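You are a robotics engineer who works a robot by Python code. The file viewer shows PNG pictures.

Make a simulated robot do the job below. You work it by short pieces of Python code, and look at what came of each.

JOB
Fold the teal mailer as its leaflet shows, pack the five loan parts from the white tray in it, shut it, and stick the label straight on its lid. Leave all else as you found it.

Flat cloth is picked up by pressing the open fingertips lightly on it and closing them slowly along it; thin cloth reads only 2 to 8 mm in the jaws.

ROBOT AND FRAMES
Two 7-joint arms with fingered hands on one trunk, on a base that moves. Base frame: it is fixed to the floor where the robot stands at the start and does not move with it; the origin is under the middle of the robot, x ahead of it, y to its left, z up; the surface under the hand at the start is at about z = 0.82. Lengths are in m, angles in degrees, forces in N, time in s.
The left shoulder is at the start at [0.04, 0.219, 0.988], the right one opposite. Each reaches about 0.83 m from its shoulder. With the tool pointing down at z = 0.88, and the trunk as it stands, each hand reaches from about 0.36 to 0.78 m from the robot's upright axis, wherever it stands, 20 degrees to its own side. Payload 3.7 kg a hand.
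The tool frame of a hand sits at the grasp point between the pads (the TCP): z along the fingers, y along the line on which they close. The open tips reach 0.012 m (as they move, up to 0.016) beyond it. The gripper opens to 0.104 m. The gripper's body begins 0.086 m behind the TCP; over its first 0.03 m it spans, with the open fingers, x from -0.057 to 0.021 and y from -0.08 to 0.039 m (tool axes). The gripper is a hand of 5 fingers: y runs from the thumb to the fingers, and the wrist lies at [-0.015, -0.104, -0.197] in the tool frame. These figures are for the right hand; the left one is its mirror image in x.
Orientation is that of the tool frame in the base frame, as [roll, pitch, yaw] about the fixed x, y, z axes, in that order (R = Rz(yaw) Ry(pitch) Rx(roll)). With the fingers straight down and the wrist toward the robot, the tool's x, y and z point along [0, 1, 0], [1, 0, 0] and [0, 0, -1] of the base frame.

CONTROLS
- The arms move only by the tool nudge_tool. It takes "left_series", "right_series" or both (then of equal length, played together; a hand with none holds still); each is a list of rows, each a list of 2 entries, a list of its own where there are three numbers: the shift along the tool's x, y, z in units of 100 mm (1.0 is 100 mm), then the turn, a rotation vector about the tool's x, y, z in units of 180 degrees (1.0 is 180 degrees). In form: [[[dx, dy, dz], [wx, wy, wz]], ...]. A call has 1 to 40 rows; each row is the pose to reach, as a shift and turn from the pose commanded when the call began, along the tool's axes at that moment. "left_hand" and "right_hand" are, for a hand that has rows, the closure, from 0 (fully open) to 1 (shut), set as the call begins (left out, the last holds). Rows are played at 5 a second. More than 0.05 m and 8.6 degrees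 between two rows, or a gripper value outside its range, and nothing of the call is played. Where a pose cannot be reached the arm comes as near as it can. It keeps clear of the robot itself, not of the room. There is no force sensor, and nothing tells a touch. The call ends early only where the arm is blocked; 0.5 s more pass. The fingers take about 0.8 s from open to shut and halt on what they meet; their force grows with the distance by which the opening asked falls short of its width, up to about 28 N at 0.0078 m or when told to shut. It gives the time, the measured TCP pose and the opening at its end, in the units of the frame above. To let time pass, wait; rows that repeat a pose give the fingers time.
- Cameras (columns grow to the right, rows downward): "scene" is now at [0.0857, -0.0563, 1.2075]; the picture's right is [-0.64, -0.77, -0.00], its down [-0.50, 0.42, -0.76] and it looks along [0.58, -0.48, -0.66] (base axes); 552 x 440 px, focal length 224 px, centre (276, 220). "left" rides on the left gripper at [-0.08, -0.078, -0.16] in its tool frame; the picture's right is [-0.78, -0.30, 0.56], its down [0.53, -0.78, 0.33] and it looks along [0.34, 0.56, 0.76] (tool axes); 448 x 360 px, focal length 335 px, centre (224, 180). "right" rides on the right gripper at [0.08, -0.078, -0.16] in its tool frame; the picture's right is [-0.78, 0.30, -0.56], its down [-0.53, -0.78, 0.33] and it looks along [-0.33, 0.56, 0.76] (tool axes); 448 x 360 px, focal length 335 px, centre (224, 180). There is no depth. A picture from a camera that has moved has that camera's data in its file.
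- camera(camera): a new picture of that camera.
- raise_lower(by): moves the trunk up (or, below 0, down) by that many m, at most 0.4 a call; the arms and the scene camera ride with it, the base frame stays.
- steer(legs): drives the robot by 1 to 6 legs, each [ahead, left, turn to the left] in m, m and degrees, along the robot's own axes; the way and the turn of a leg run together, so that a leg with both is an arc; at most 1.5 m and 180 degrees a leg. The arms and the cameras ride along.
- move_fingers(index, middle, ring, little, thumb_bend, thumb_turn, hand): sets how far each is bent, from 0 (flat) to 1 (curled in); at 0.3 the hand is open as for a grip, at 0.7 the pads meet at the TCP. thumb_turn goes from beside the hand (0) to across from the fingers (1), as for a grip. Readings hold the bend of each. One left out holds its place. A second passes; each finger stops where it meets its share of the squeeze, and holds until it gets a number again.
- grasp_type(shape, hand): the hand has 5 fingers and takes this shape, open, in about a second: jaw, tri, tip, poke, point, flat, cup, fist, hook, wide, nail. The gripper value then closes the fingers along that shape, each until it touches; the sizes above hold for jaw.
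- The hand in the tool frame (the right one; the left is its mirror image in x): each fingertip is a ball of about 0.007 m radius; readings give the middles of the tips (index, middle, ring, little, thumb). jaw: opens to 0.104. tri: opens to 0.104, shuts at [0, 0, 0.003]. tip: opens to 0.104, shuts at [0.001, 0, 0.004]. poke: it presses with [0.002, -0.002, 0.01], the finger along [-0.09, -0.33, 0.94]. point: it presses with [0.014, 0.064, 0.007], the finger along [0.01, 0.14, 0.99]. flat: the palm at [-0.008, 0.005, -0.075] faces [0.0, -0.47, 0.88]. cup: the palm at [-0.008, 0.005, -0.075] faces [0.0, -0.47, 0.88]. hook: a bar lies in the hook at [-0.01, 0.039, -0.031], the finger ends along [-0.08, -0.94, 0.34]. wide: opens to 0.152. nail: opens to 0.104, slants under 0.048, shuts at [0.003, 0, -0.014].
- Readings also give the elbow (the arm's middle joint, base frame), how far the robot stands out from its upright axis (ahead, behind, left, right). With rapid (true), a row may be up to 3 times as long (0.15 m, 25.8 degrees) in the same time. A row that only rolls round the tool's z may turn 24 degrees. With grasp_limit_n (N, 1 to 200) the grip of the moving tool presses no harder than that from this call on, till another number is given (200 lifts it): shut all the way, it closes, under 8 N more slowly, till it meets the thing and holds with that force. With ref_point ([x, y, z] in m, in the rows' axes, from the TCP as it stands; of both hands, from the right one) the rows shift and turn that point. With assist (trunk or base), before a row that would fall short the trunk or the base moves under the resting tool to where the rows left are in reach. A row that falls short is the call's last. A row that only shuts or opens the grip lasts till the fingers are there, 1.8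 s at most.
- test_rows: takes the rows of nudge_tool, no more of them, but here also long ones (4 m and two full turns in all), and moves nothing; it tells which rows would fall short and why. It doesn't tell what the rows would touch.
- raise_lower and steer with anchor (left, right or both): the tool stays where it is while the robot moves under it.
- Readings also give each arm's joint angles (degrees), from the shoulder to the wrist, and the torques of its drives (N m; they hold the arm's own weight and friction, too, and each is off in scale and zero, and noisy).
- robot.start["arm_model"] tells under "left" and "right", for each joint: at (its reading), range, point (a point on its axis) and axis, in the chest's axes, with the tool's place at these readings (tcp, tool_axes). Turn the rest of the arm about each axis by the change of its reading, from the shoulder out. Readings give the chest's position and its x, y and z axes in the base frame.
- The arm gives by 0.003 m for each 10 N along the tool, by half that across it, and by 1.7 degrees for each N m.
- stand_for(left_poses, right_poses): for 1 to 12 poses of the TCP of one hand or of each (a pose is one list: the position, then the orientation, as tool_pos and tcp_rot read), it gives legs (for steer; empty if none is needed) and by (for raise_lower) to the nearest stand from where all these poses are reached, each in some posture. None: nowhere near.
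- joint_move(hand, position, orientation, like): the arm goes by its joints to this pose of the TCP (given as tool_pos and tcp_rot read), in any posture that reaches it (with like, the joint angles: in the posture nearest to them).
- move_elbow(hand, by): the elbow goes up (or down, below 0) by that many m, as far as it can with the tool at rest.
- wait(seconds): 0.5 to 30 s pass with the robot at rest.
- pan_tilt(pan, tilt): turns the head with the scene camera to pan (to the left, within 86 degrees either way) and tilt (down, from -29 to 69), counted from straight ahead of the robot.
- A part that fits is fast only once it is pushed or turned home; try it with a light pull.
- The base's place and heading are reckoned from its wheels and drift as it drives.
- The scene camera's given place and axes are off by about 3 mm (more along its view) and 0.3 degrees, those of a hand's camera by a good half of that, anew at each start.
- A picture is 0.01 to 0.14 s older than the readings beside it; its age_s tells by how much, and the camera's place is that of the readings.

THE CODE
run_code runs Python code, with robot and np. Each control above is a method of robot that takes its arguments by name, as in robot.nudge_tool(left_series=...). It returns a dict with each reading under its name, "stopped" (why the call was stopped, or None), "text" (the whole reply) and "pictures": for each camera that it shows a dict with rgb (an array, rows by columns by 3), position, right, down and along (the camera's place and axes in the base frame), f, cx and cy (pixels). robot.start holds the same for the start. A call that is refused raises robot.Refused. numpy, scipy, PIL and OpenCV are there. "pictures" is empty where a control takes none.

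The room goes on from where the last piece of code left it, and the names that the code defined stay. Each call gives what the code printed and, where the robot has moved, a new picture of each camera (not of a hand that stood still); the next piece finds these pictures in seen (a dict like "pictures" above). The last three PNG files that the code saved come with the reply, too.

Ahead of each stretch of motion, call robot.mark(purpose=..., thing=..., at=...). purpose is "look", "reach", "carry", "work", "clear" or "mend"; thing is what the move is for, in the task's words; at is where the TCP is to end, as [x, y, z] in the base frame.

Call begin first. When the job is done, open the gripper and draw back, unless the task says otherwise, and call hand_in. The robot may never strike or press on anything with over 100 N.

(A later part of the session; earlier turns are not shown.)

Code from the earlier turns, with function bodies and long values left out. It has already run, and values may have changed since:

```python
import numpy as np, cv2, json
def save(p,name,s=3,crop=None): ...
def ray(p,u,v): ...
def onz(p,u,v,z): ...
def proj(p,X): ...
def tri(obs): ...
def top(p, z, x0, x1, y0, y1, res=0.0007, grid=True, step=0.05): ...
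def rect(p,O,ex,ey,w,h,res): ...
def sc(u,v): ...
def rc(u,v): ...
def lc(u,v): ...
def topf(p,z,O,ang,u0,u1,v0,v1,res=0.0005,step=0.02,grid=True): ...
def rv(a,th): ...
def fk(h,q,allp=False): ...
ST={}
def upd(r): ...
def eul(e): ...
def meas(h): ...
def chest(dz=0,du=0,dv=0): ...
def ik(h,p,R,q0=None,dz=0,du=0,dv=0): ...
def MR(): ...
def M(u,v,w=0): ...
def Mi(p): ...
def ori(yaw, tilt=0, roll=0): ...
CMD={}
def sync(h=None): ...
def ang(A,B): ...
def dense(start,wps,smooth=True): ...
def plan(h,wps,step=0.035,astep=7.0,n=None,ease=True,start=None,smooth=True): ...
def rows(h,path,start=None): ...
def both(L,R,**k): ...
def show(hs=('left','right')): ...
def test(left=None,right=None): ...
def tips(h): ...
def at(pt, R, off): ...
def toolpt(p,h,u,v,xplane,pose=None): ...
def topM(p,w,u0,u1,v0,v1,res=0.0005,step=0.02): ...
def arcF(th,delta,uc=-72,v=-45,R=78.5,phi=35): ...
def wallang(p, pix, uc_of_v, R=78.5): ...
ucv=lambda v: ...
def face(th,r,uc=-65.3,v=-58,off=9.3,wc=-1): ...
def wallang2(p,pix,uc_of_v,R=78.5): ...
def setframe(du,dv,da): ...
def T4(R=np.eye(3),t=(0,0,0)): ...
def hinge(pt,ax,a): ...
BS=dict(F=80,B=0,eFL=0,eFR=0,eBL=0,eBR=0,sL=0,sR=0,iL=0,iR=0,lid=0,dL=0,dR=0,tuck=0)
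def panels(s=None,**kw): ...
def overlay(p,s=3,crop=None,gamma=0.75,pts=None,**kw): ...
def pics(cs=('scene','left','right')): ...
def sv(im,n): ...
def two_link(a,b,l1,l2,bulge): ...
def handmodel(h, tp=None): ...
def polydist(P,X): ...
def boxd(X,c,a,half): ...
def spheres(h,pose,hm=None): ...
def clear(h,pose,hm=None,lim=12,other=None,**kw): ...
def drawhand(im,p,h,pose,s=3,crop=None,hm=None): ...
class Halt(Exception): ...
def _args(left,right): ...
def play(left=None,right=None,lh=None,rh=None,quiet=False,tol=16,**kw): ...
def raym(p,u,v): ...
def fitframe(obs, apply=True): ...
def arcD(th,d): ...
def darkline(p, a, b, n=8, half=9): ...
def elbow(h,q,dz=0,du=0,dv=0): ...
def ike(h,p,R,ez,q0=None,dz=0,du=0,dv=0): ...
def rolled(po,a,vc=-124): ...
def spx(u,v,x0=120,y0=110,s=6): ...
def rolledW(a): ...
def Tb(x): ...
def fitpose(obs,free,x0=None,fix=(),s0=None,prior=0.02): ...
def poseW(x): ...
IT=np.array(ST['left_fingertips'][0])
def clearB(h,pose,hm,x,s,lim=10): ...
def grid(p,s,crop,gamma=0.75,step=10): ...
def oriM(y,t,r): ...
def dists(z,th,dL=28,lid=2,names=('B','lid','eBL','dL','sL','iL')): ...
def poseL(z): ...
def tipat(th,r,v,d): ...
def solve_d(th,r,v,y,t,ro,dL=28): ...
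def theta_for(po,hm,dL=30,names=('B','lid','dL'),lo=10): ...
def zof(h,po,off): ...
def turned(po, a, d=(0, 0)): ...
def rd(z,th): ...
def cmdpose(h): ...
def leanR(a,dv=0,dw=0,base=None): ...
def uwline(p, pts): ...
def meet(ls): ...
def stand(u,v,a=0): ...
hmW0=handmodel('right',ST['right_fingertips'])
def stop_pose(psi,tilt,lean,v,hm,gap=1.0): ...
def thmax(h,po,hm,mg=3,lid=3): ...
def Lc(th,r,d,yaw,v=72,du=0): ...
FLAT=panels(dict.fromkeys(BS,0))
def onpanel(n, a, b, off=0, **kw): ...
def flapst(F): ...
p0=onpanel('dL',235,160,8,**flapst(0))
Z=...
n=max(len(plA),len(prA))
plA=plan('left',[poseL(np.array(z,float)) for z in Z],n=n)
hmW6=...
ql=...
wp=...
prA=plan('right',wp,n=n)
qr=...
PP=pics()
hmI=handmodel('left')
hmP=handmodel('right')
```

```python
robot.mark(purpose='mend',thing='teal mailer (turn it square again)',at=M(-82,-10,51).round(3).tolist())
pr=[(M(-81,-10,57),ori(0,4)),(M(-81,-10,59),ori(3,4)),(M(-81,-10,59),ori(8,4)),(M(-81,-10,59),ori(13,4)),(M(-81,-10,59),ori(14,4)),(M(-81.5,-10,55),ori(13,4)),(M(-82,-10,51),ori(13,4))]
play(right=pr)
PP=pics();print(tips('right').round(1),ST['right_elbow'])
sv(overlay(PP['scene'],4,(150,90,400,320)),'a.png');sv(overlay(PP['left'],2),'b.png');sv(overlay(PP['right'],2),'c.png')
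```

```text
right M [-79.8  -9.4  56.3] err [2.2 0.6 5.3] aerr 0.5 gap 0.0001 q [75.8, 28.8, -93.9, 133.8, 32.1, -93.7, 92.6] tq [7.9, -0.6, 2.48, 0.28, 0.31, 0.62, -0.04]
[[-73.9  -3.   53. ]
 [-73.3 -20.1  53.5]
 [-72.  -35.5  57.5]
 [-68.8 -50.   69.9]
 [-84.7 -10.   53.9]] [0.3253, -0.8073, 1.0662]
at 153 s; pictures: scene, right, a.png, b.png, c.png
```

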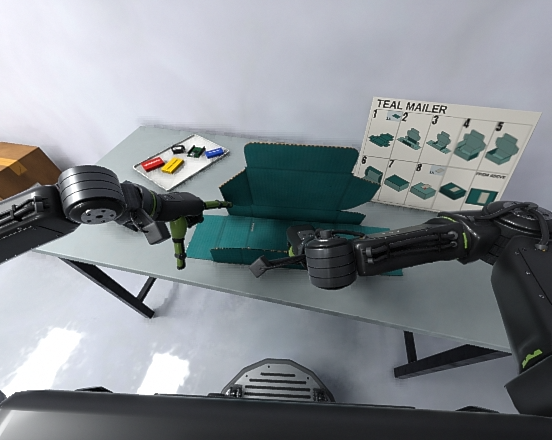

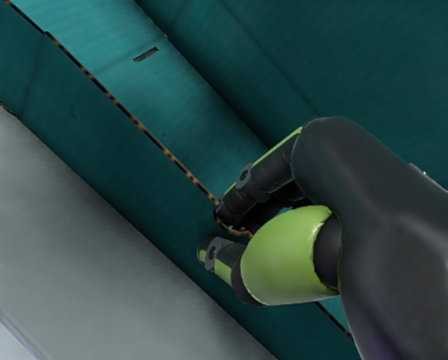

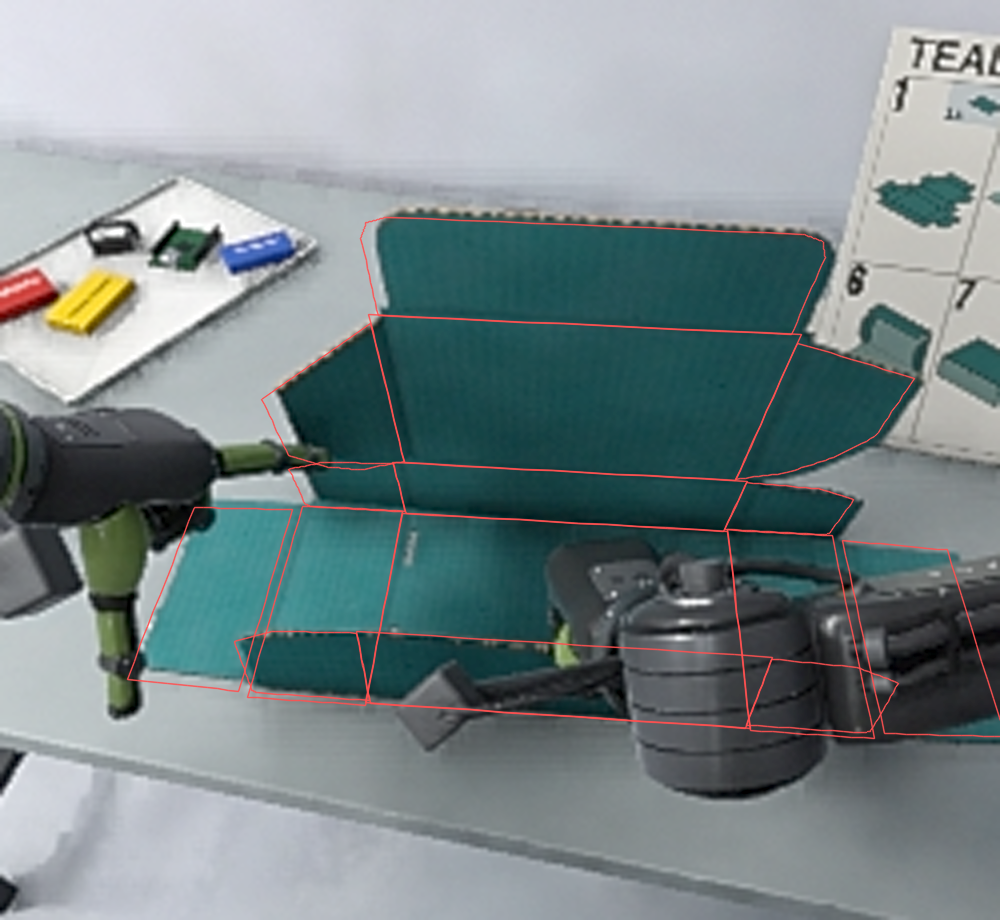

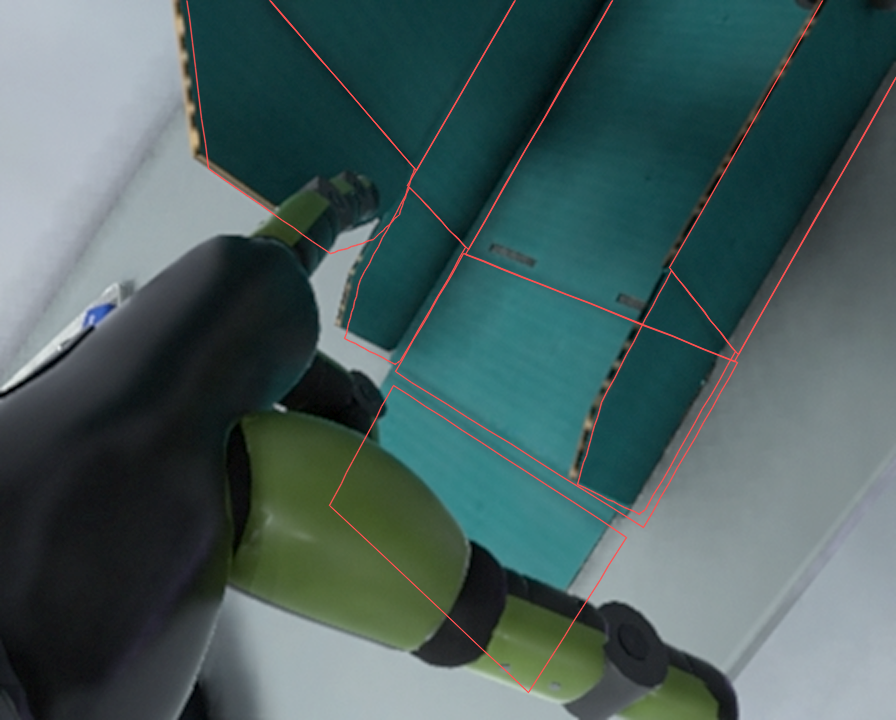

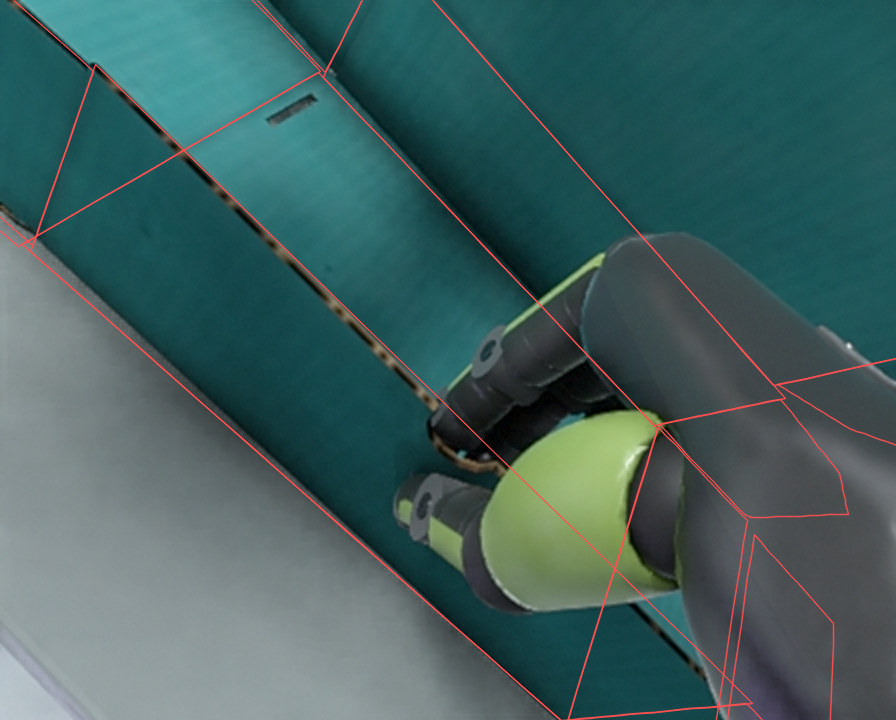

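```python
S,L_,R_c=PP['scene'],PP['left'],PP['right']
obs=[(L_,195,174.5,'eBL',4),(L_,286.5,237,'eFL',3),(L_,306,259,'sL',2),(L_,97.5,76.5,'dL',2),(L_,170,162.5,'eBL',3),(R_c,46.5,33,'F',1),(R_c,166.5,36,'B',0),(R_c,150,245,'F',(0,3)),(R_c,280,353,'F',(0,3)),(S,150+923/4,90+378/4,'dR',2),(S,150+135/4,90+668/4,'iL',2),(S,150+958/4,90+553/4,'iR',1)]
xB,sB=fitpose(obs,['F','B','dL'],x0=[2,0,0,0,0,-1],fix=(2,3,4))
setframe(xB[0],xB[1],xB[5]);BS.update(F=float(sB['F']))
wl=[poseL(np.r_[onpanel('dL',235,158,8,**flapst(F)),-32,0,0]) for F in(0,0.5,1,1.4,1.75)]
go=plan('left',wl,step=0.026)
back=plan('left',[wl[3],wl[2],wl[1],poseL(np.r_[onpanel('dL',235,158,8,**flapst(0.2)),-32,0,0])],start=wl[-1],step=0.03)
pl=go+[go[-1]]*2+back
print(len(go),len(back))
robot.mark(purpose='work',thing='back wall and lid of the teal mailer (ease back to upright)',at=wl[-1][0].round(3).tolist())
play(left=pl)
PP=pics();print(tips('left')[0].round(1))
sv(overlay(PP['scene'],4,(150,90,400,320),B=90,lid=0,dL=30),'a.png');sv(overlay(PP['left'],2,B=90,lid=0,dL=30),'b.png');sv(overlay(PP['right'],2,B=90,lid=0,dL=30),'c.png')
```

```text
pose [ 4.2 -2.   0.   0.   0.  -1.5] {'F': 87.7, 'B': 103.5, 'dL': 32.1} rms 2.4 [-1.  1. -2.  3.  6. -1.  0.  0. -1. -0. -0. -1.  2.  3.  6. -4. -1. -0.
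 -1. -1. -1.  0.]
8 5
left M [-45.1 210.5 124.1] err [ 0.3  1.3 -0. ] aerr 0.2 gap 0.1565 q [63.3, 63.0, -58.0, 126.1, 69.9, -69.0, 24.7] tq [8.94, 3.39, 7.27, 1.64, -0.19, 0.65, -0.19]
[ 29.4 149.8 148.7]
at 157 s; pictures: scene, left, a.png, b.png, c.png
```

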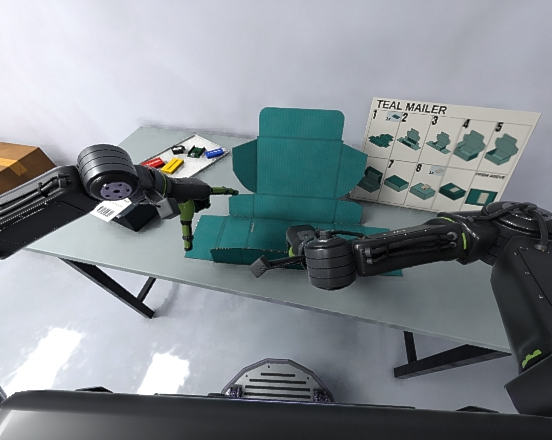

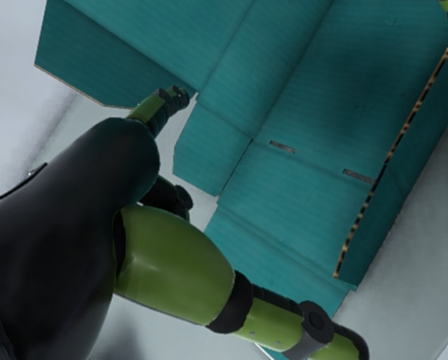

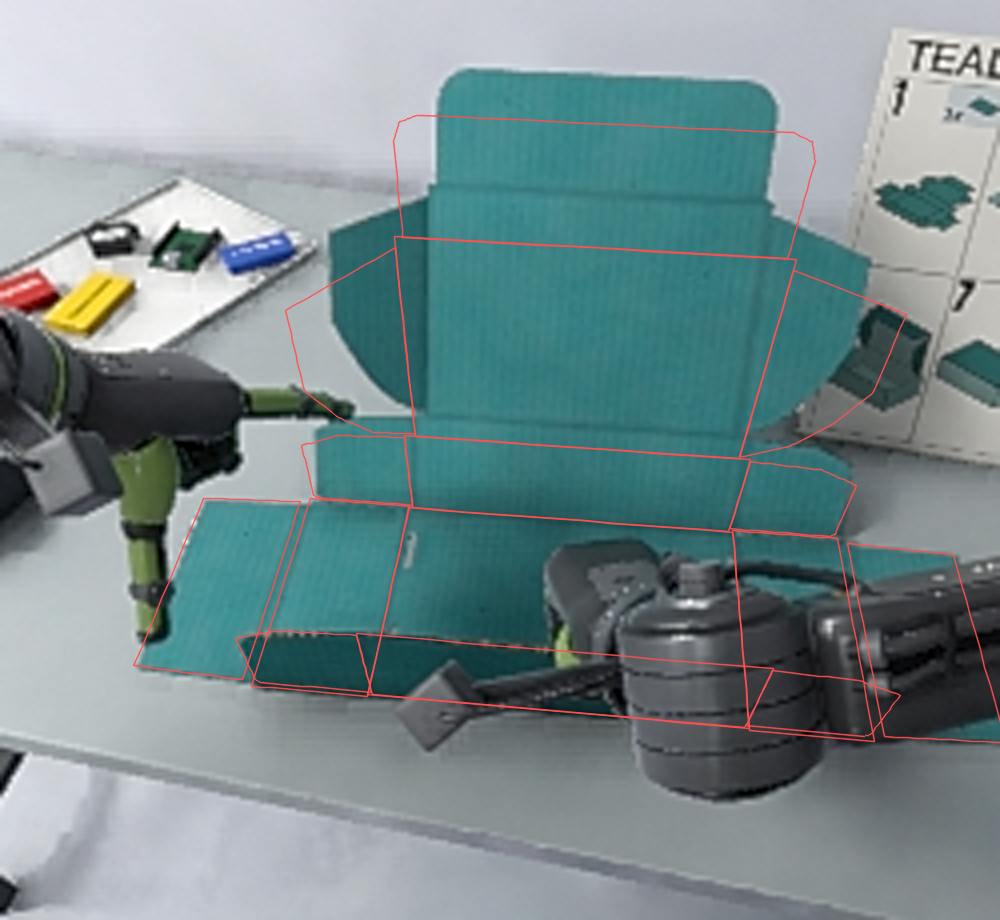

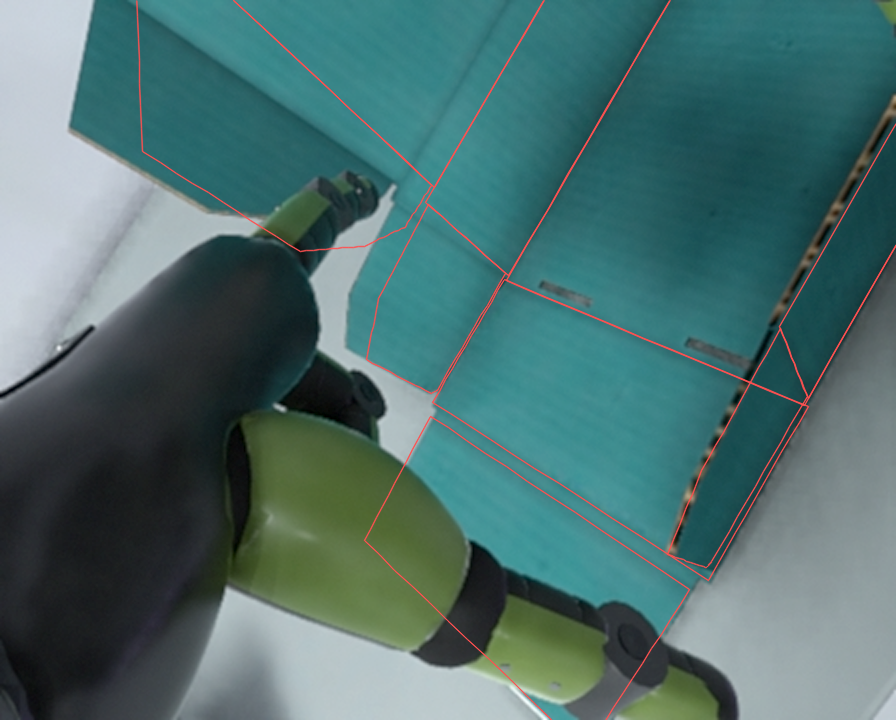

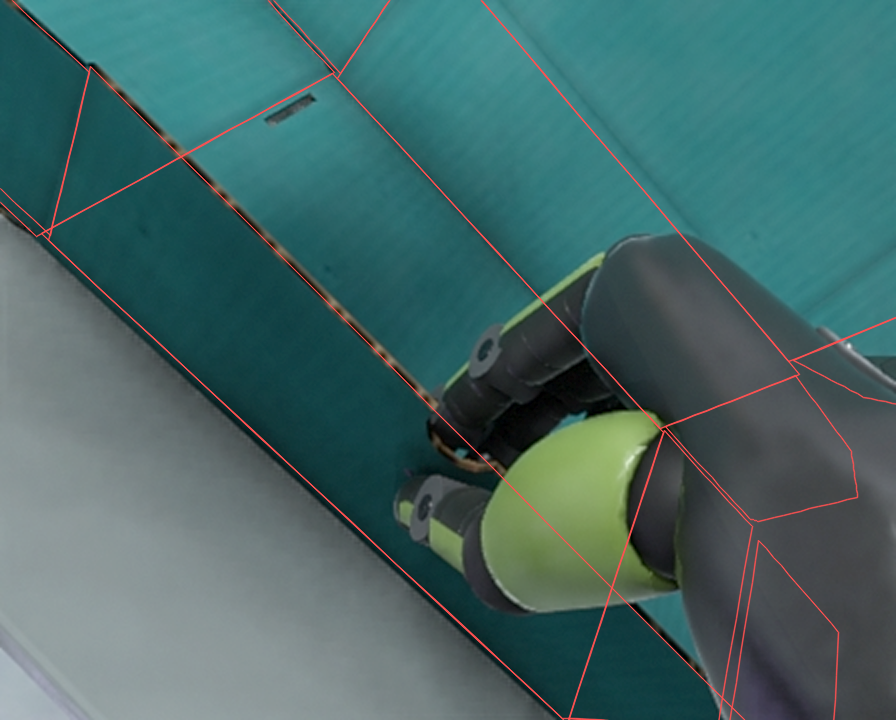

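```python
S,L_,R_c=PP['scene'],PP['left'],PP['right']
obs=[(L_,34.5,65,'dL',2),(L_,173,172.5,'eBL',3),(L_,216.5,197,'eBL',4),(L_,197.5,92.5,'lid',0),(L_,336,277,'eFL',3),(R_c,46.5,33,'F',1),(R_c,166.5,36,'B',0),(S,150+867/4,90+262/4,'dR',2),(S,150+329/4,90+234/4,'dL',2),(S,150+429/4,90+184/4,'lid',1),(S,150+772/4,90+203/4,'lid',2),(S,150+135/4,90+667/4,'iL',2),(S,150+958/4,90+553/4,'iR',1),(S,150+600/4,90+74/4,'tuck',(3,4))]
s0=dict(BS);s0.update(B=75,lid=-3,dL=30)
xB,sB=fitpose(obs,['F','B','lid','dL'],x0=[0,0,0,0,0,0],fix=(0,1,2,3,4,5),s0=s0)
```

```text
pose [0. 0. 0. 0. 0. 0.] {'F': 87.7, 'B': 58.4, 'lid': 9.4, 'dL': 23.9} rms 1.4 [ 0. -0. -2. -1. -3. -2.  0. -1. -2.  0. -1. -0.  2.  3.  1. -2. -2. -1.
 -1. -0. -0. -1. -0. -0. -1.  0.  1.]
at 157 s; pictures: none, as the robot has not moved
```

```python
PP=pics();S,L_,R_c=PP['scene'],PP['left'],PP['right']
sv(overlay(PP['scene'],4,(150,90,400,320),**sB),'a.png');sv(overlay(PP['left'],2,**sB),'b.png');sv(overlay(PP['right'],2,**sB),'c.png')
```

```text
at 157 s; pictures: a.png, b.png, c.png
```

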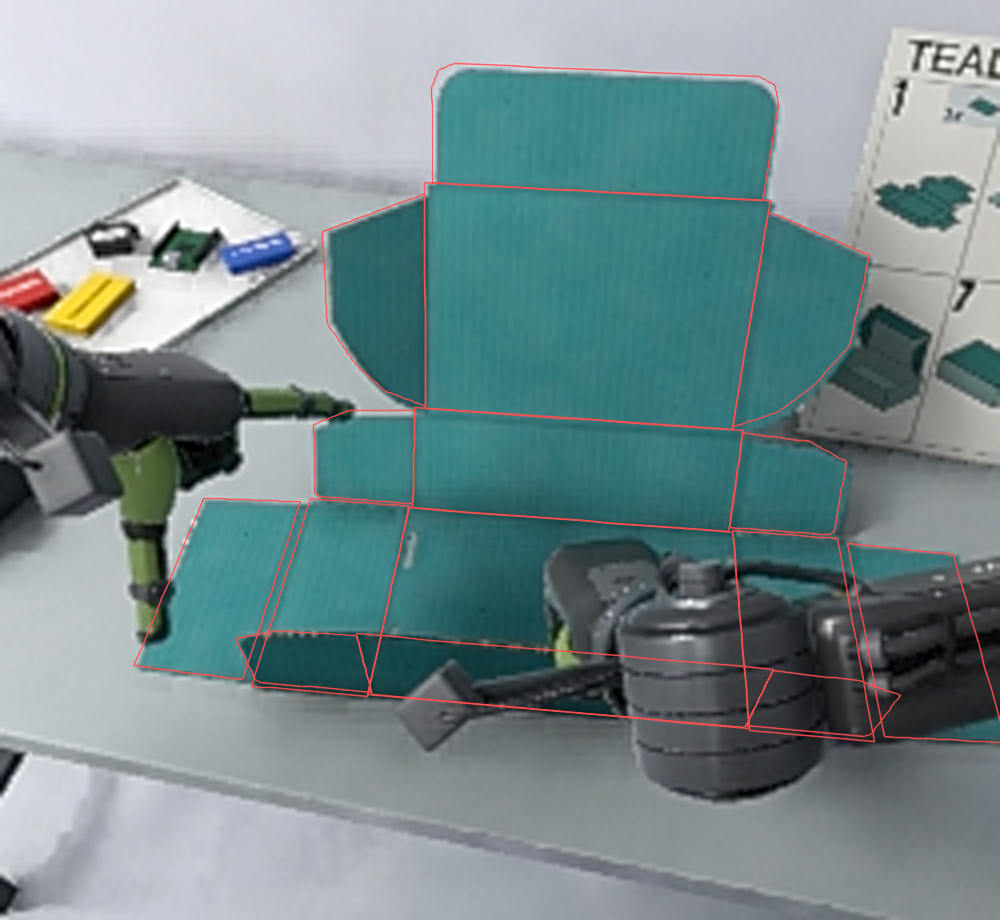

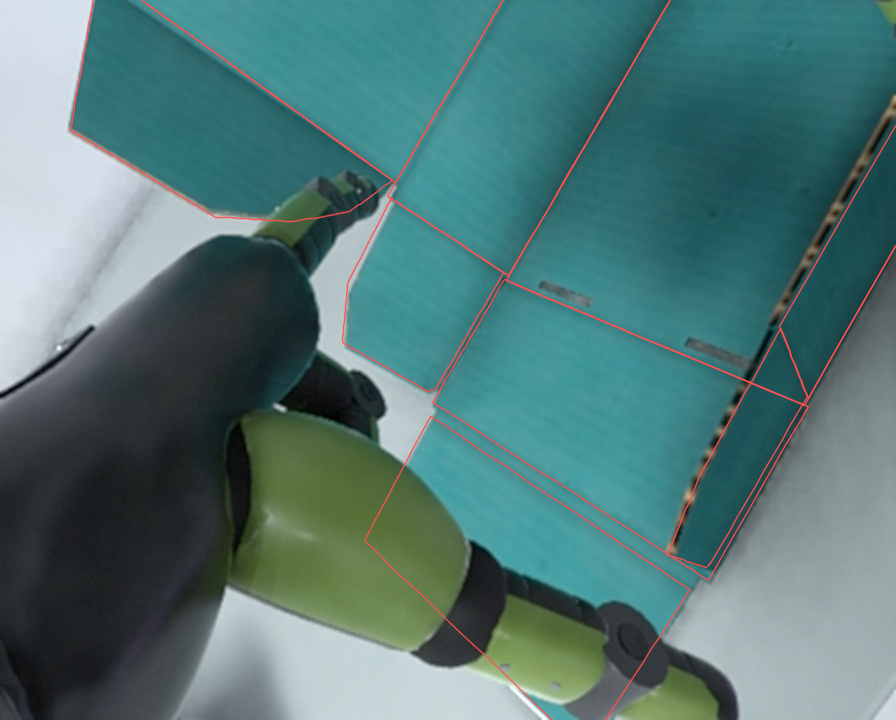

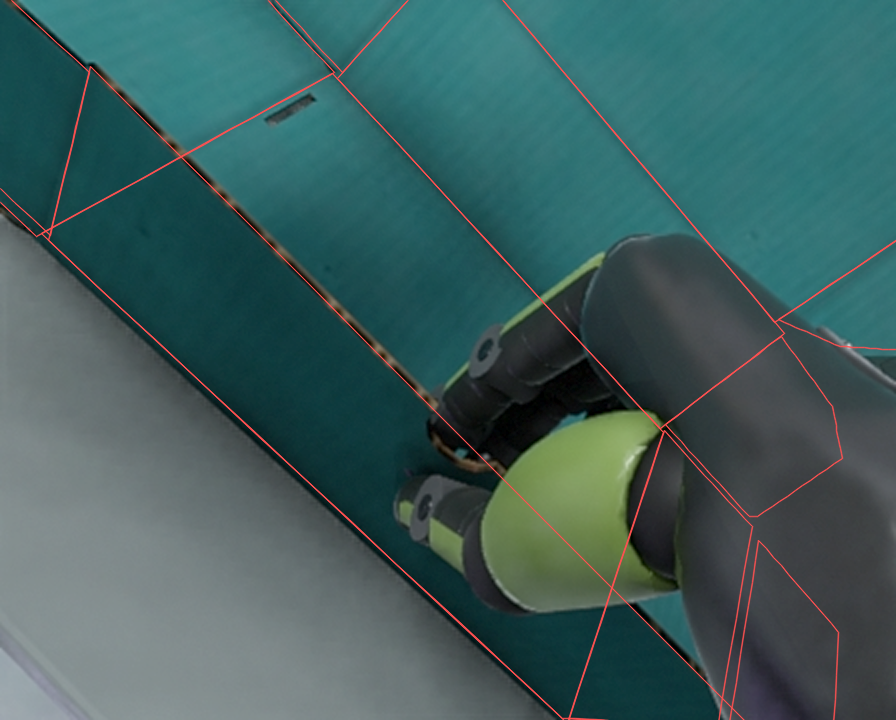

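```python
BS.update(B=64,lid=1,dL=29,dR=2)
Z=[(62,205,118,-52,0,0),(118,212,75,-74,0,0),(136,160,55,-84,0,0),(134,112,50,-88,0,0)]
wA=[poseL(np.array(z,float)) for z in Z]+[poseL(np.r_[tipat(th,r,v,d),y,0,0]) for th,r,v,d,y in[(72,64,102,17,-92),(82,62,100,9,-97),(92,61,100,5,-100),(102,60,100,3.5,-101)]]
go=plan('left',wA[:4],step=0.036,ease=False)+plan('left',wA[4:],start=wA[3],step=0.014,ease=False)
wB=[poseL(np.r_[tipat(th,r,v,d),y,0,0]) for th,r,v,d,y in[(92,60,100,8,-100),(80,58,112,14,-96),(78,54,150,16,-92)]]
back=plan('left',wB,start=go[-1],step=0.018,ease=False)
q=None
for po in go+back:
    th=max(64,theta_for(po,hmI,names=('B','lid')) or 0);q,a,b=ik('left',*po,q);print(zof('left',po,IT)[:4].round(0),th,round(a,1),q[3].round(0),clear('left',po,hmI,lim=8,B=th))
test(left=go+back)
```

```text
[ 38. 173. 140. -38.] 64 0.0 119.0 
[ 49. 193. 130. -45.] 64 0.0 110.0 
[ 61. 204. 119. -51.] 64 0.0 101.0 
[ 75. 209. 107. -58.] 64 0.0 90.0 
[ 94. 212.  94. -64.] 64 0.0 78.0 
[111. 213.  81. -70.] 64 0.0 63.0 
[124. 207.  70. -76.] 64 0.0 49.0 
[135. 177.  59. -81.] 64 0.0 36.0 
[136. 146.  53. -85.] 64 0.0 29.0 
[134. 112.  50. -88.] 64 0.0 28.0 
[122. 104.  55. -91.] 65.0 0.0 31.0 idx-B 0, idx-lid -1, idx-eBL 2, idx-dL -1
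[105. 100.  61. -95.] 77.0 0.0 34.0 idx-B -1, idx-lid -1, idx-eBL 3, idx-dL -1
[  87.  100.   63. -100.] 92.0 0.0 38.0 idx-B -1, idx-lid 2, idx-eBL 5, idx-dL 3
[  72.  100.   61. -101.] 106.0 0.0 44.0 idx-B -0, idx-lid 7, idx-dL 8
[ 93. 101.  61. -99.] 86.0 0.0 35.0 idx-B -1, idx-lid 0, idx-eBL 3, idx-dL 0
[106. 115.  55. -96.] 75.0 0.0 30.0 idx-B -0, idx-lid 6, idx-eBL -1, idx-dL 6
[109. 131.  52. -94.] 64 0.0 30.0 idx-B 3, idx-eBL -8
[108. 150.  51. -92.] 64 0.0 32.0 idx-eBL -8
every row is in reach
left fingertips at the last pose, as now bent (base frame): [[0.533, -0.308, 0.872], [0.554, -0.204, 0.904], [0.569, -0.201, 0.91], [0.586, -0.2, 0.914], [0.505, -0.139, 0.857]]
at 157 s; pictures: scene
```

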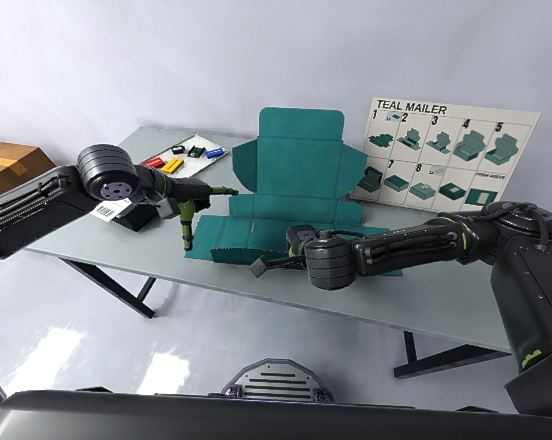

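```python
robot.mark(purpose='mend',thing='back wall of the teal mailer (bring it upright)',at=go[-1][0].round(3).tolist())
play(left=go+back[:2])
PP=pics();print(tips('left')[0].round(1))
sv(overlay(PP['scene'],4,(150,90,400,320),B=85,lid=0),'a.png');sv(overlay(PP['left'],2,B=85,lid=0),'b.png')
```

```text
left M [129.1 209.5  31.2] err [1.6 0.1 0.9] aerr 0.2 gap 0.1566 q [75.1, 18.1, -62.7, 29.5, 100.6, -89.1, -92.0] tq [16.28, 1.9, 4.45, 4.13, 0.65, 0.07, -0.1]
[107.3 115.8  55.8]
at 161 s; pictures: scene, left, a.png, b.png
```

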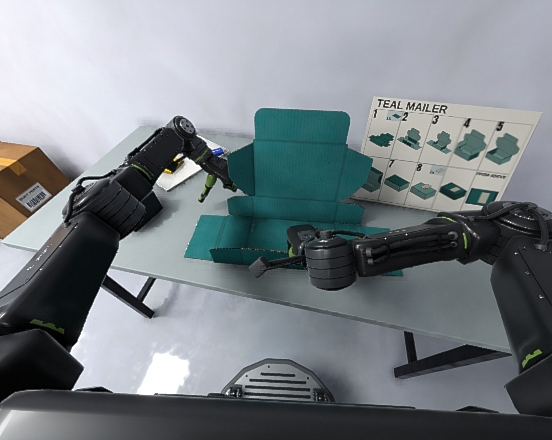

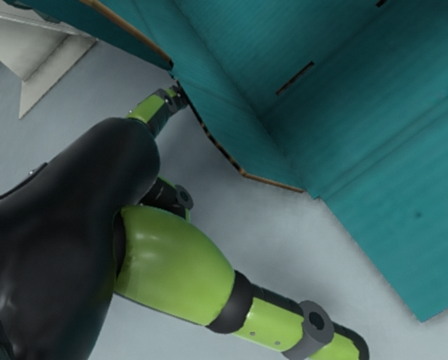

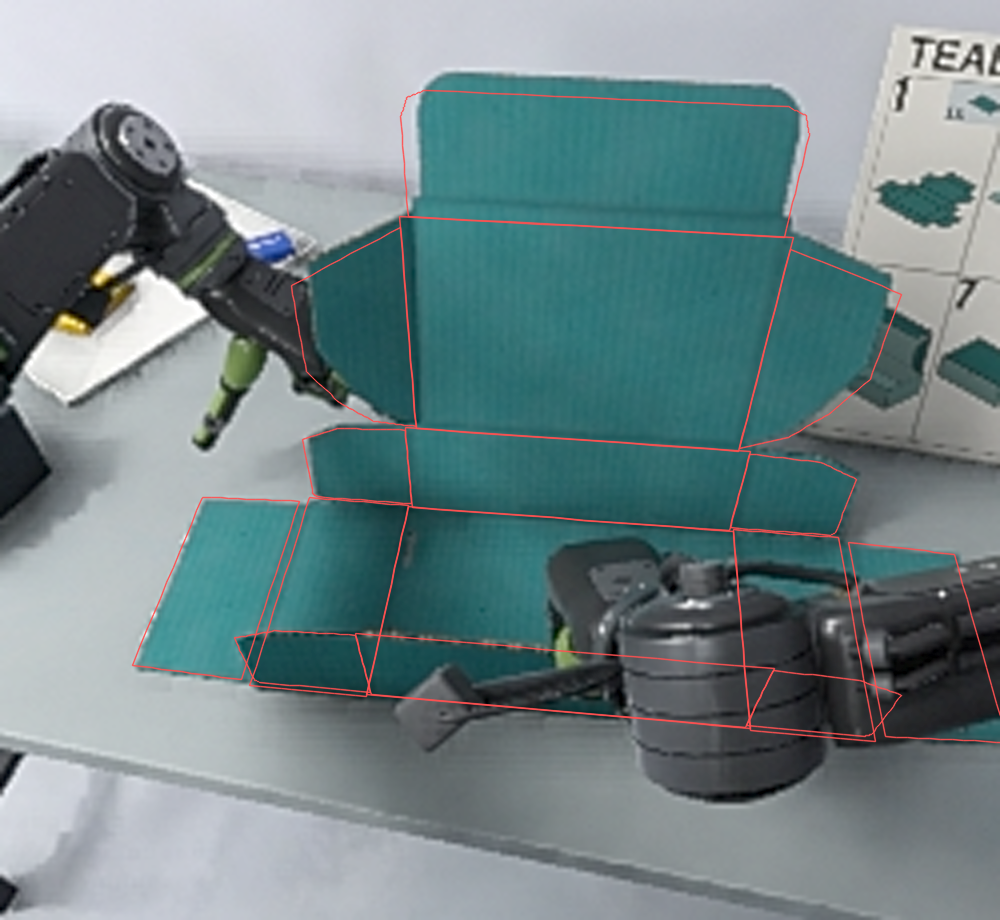

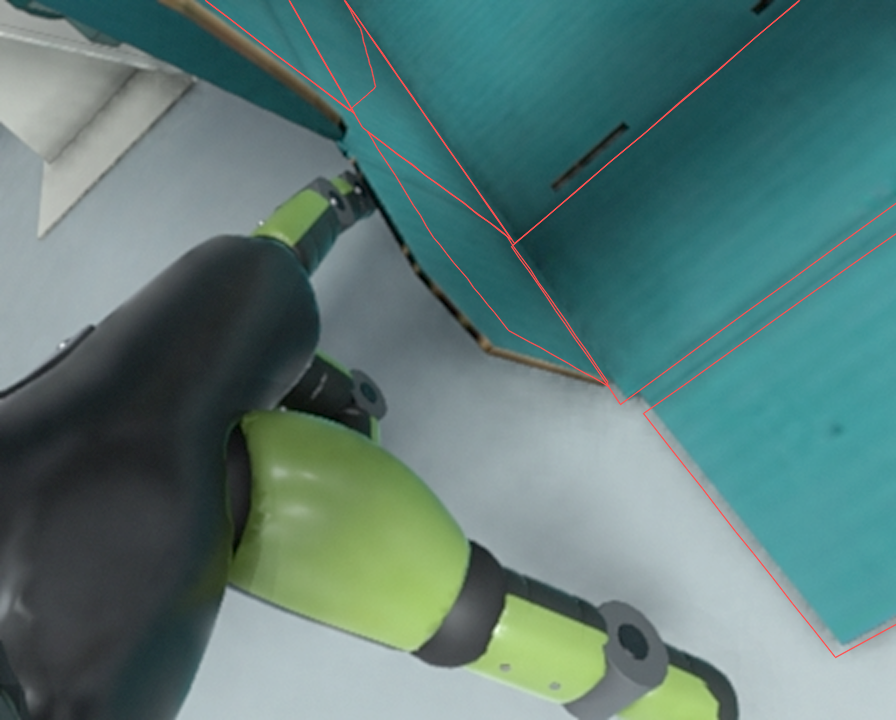

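```python
S,L_,R_c=PP['scene'],PP['left'],PP['right']
obs=[(L_,243.5,174,'eBL',3),(L_,302,191.5,'eBL',4),(L_,172.5,75,'B',1),(L_,171,67,'lid',0),(L_,256,119,'B',0),(S,150+890/4,90+272/4,'dR',2),(S,150+312/4,90+262/4,'dL',2),(S,150+414/4,90+199/4,'lid',1),(S,150+787/4,90+219/4,'lid',2),(S,150+600/4,90+78/4,'tuck',(3,4))]
s0=dict(BS);s0.update(B=77,lid=0,dL=30)
xB,sB=fitpose(obs,['B','lid','dL','eBL'],x0=[0,0,0,0,0,0],fix=(2,3,4,5),s0=s0)
print(clear('left',meas('left'),handmodel('left'),lim=15,**sB),ST['left_fingertips'][0])
sv(grid(L_,5,(130,40,280,200),gamma=0.5,step=10),'a.png')
```

```text
pose [-1.1 -0.6  0.   0.   0.   0. ] {'B': 78.2, 'lid': -1.6, 'dL': 39.6, 'eBL': -0.9} rms 0.9 [ 0. -0.  0.  1. -0. -1. -2. -0.  0. -1.  0.  0. -1.  1. -1. -1. -0. -1.
  1.]
idx-B 5, idx-lid 9, idx-eBL 4, idx-dL 10 [-0.0122, 0.0954, -0.0246]
at 161 s; pictures: a.png
```

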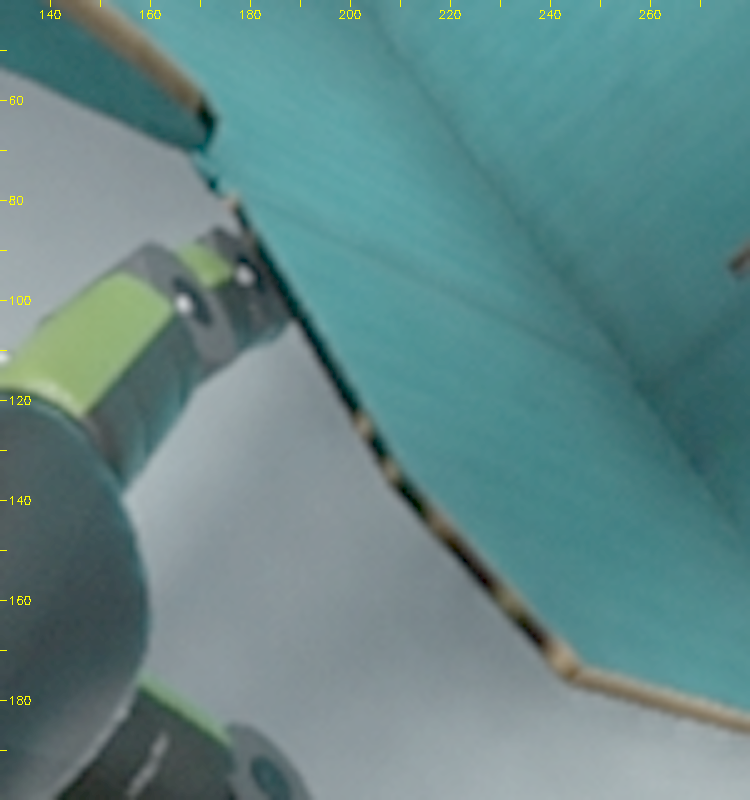

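```python
BS.update(B=86,lid=0,dL=30)
wA=[poseL(np.r_[tipat(th,r,v,d),y,0,0]) for th,r,v,d,y in[(85,60,104,9,-98),(98,60,100,4.5,-100),(111,59,100,3,-101)]]
go=plan('left',wA,step=0.016,ease=False)
wB=[poseL(np.r_[tipat(th,r,v,d),y,0,0]) for th,r,v,d,y in[(98,59,100,7,-100),(85,57,112,14,-96)]]+[poseL(np.array(z,float)) for z in[(102,150,45,-92,-5,0),(99,181,36,-88,-12,0)]]
back=plan('left',wB,start=go[-1],step=0.02,ease=False)
for po in go+back:
    th=max(86,theta_for(po,hmI,names=('B','lid')) or 0);print(zof('left',po,IT)[:5].round(0),th,clear('left',po,hmI,lim=8,B=th))
robot.mark(purpose='mend',thing='back wall of the teal mailer (bring it upright)',at=go[-1][0].round(3).tolist())
play(left=go+back)
PP=pics();print(tips('left')[0].round(1))
sv(overlay(PP['scene'],4,(150,90,400,320)),'a.png');sv(overlay(PP['left'],2),'b.png')
```

```text
[ 96. 104.  60. -98.   0.] 86 idx-B 2, idx-lid 3, idx-eBL 4, idx-dL 4
[  79.  100.   61. -100.    0.] 100.0 idx-B -0, idx-lid 5, idx-eBL 8, idx-dL 6
[  63.  100.   58. -101.    0.] 115.0 idx-B -1
[ 84. 100.  61. -99.   0.] 95.0 idx-B -1, idx-lid 3, idx-eBL 5, idx-dL 4
[101. 113.  56. -96.  -0.] 86 idx-B 7, idx-eBL 7
[102. 130.  51. -94.  -2.] 86 
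[102. 148.  46. -92.  -5.] 86 
[101. 164.  40. -90.  -8.] 86 idx-eBL 8
[ 99. 181.  36. -88. -12.] 86 idx-eBL 5
left M [109.8 281.6  32.1] err [2.2 1.2 0.7] aerr 0.3 gap 0.1567 q [73.7, 30.8, -66.6, 48.6, 94.4, -85.6, -77.6] tq [15.03, 1.74, 6.01, 3.06, 0.61, 0.03, -0.2]
[101.2 182.8  36.8]
at 163 s; pictures: scene, left, a.png, b.png
```

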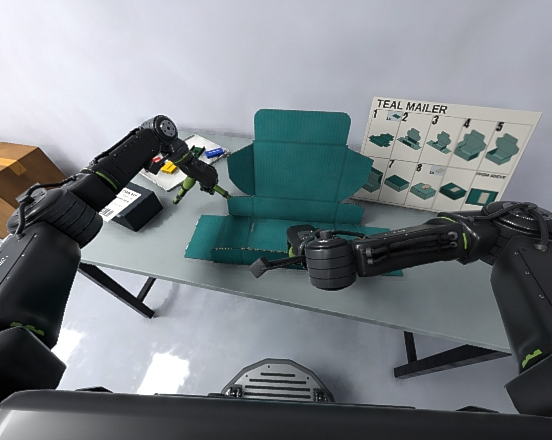

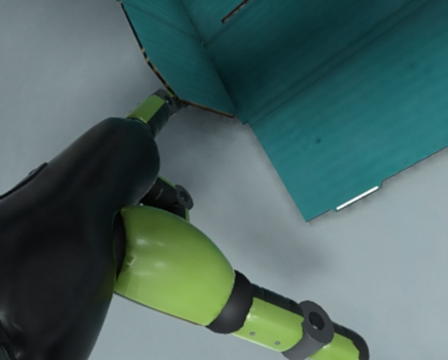

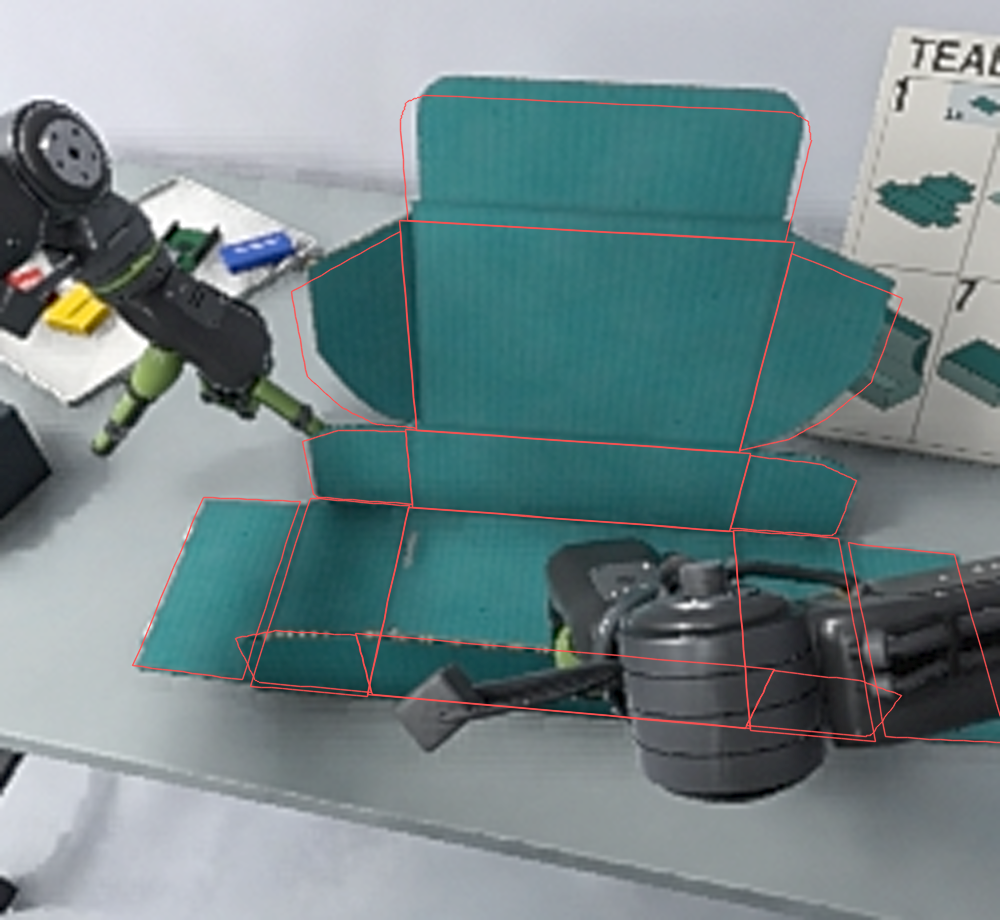

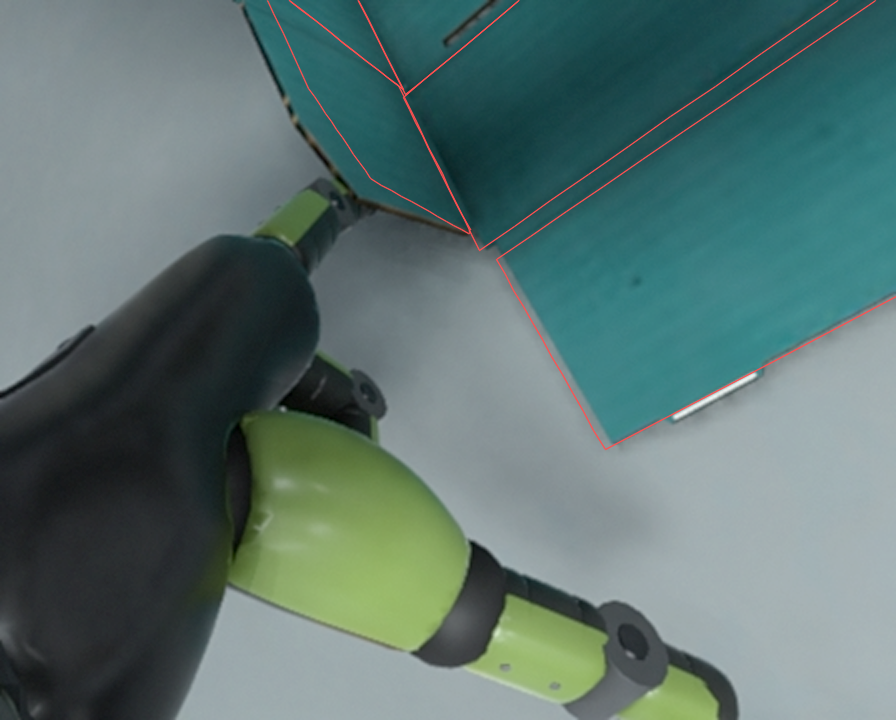

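```python
BS.update(B=79,lid=0,dL=30)
def earpose(n,phi,rh,r,yaw,tilt,off=7.0,hand='left',**kw):
    sg=1 if n[1]=='B' else -1;g=1 if n[2]=='L' else -1
    kw=dict(kw);kw[n]=phi
    p=onpanel(n,sg*(81.5+rh),g*(121+r),0,**kw);P=panels(**kw)[n]
    nn=onpanel(n,sg*(81.5+rh),g*(121+r),1,**kw)-p
    return at(M(*(p-nn*off)),ori(yaw,tilt,0),np.array(IT)*[1 if hand=='left' else -1,1,1])
EB=[(0,32,60,-88,-14),(20,32,60,-82,-18),(45,31,60,-72,-22),(70,30,60,-62,-24),(95,28,60,-52,-24),(115,28,60,-45,-22),(135,28,60,-38,-20),(152,30,60,-32,-18)]
q=None
for phi,rh,r,y,t in EB:
    po=earpose('eBL',phi,rh,r,y,t);q,a,b=ik('left',*po,q)
    print(phi,zof('left',po,IT)[:3].round(0),round(a,1),q.round(0),elbow('left',q).round(2),clear('left',po,hmI,lim=15,eBL=phi,other=spheres('right',meas('right'),hmP)))
```

```text
0 [ 94. 181.  31.] 0.0 [ 74.  32. -68.  52.  93. -85. -75.] [ 0.24 -0.09  1.07] idx-eBL -7
20 [ 74. 180.  35.] 0.0 [ 72.  38. -69.  68.  90. -84. -59.] [ 0.22 -0.06  1.07] idx-eBL -4
45 [ 51. 168.  39.] 0.0 [ 72.  44. -70.  84.  85. -84. -38.] [ 0.2  -0.04  1.07] idx-eBL -2
70 [ 34. 148.  41.] 0.0 [ 71.  45. -70.  95.  81. -85. -19.] [ 0.19 -0.03  1.07] idx-eBL -1
95 [ 28. 123.  40.] 0.0 [ 70.  44. -71. 102.  77. -85.  -1.] [ 0.19 -0.03  1.06] idx-eBL -0
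115 [ 31. 102.  40.] 0.0 [ 69.  43. -71. 106.  74. -84.  11.] [ 0.2  -0.04  1.06] idx-eBL -0
135 [40. 84. 38.] 0.0 [ 68.  40. -71. 108.  69. -83.  22.] [ 0.2  -0.05  1.05] th-eFL 12, idx-eBL -0
152 [54. 71. 37.] 0.0 [ 67.  38. -71. 108.  64. -83.  30.] [ 0.21 -0.06  1.04] th-F 12, th-eFL 5, idx-eBL -0
at 163 s; pictures: none, as the robot has not moved
```

```python
EB=[(3,32,60,-90,-14),(20,32,60,-86,-18),(45,31,60,-75,-22),(70,30,60,-64,-24),(95,28,60,-54,-24),(115,28,60,-47,-24),(135,28,60,-41,-24)]
pl=plan('left',[earpose('eBL',*e) for e in EB],step=0.02,astep=6)
print(len(pl))
robot.mark(purpose='work',thing='rear left corner flap of the teal mailer (fold in)',at=pl[-1][0].round(3).tolist())
play(left=pl)
PP=pics();print(tips('left')[0].round(1))
sv(overlay(PP['scene'],5,(170,130,370,290),eBL=135),'a.png');sv(overlay(PP['left'],2,eBL=135),'b.png');sv(overlay(PP['right'],2,eBL=135),'c.png')
```

```text
13
left M [-24.5 157.6  54.8] err [1.  0.8 0.8] aerr 0.5 gap 0.1557 q [71.0, 38.4, -72.6, 103.5, 72.7, -85.8, 17.4] tq [11.48, 1.79, 7.71, 3.02, -0.06, 0.63, -0.19]
[41.3 85.8 38.6]
at 166 s; pictures: scene, left, a.png, b.png, c.png
```

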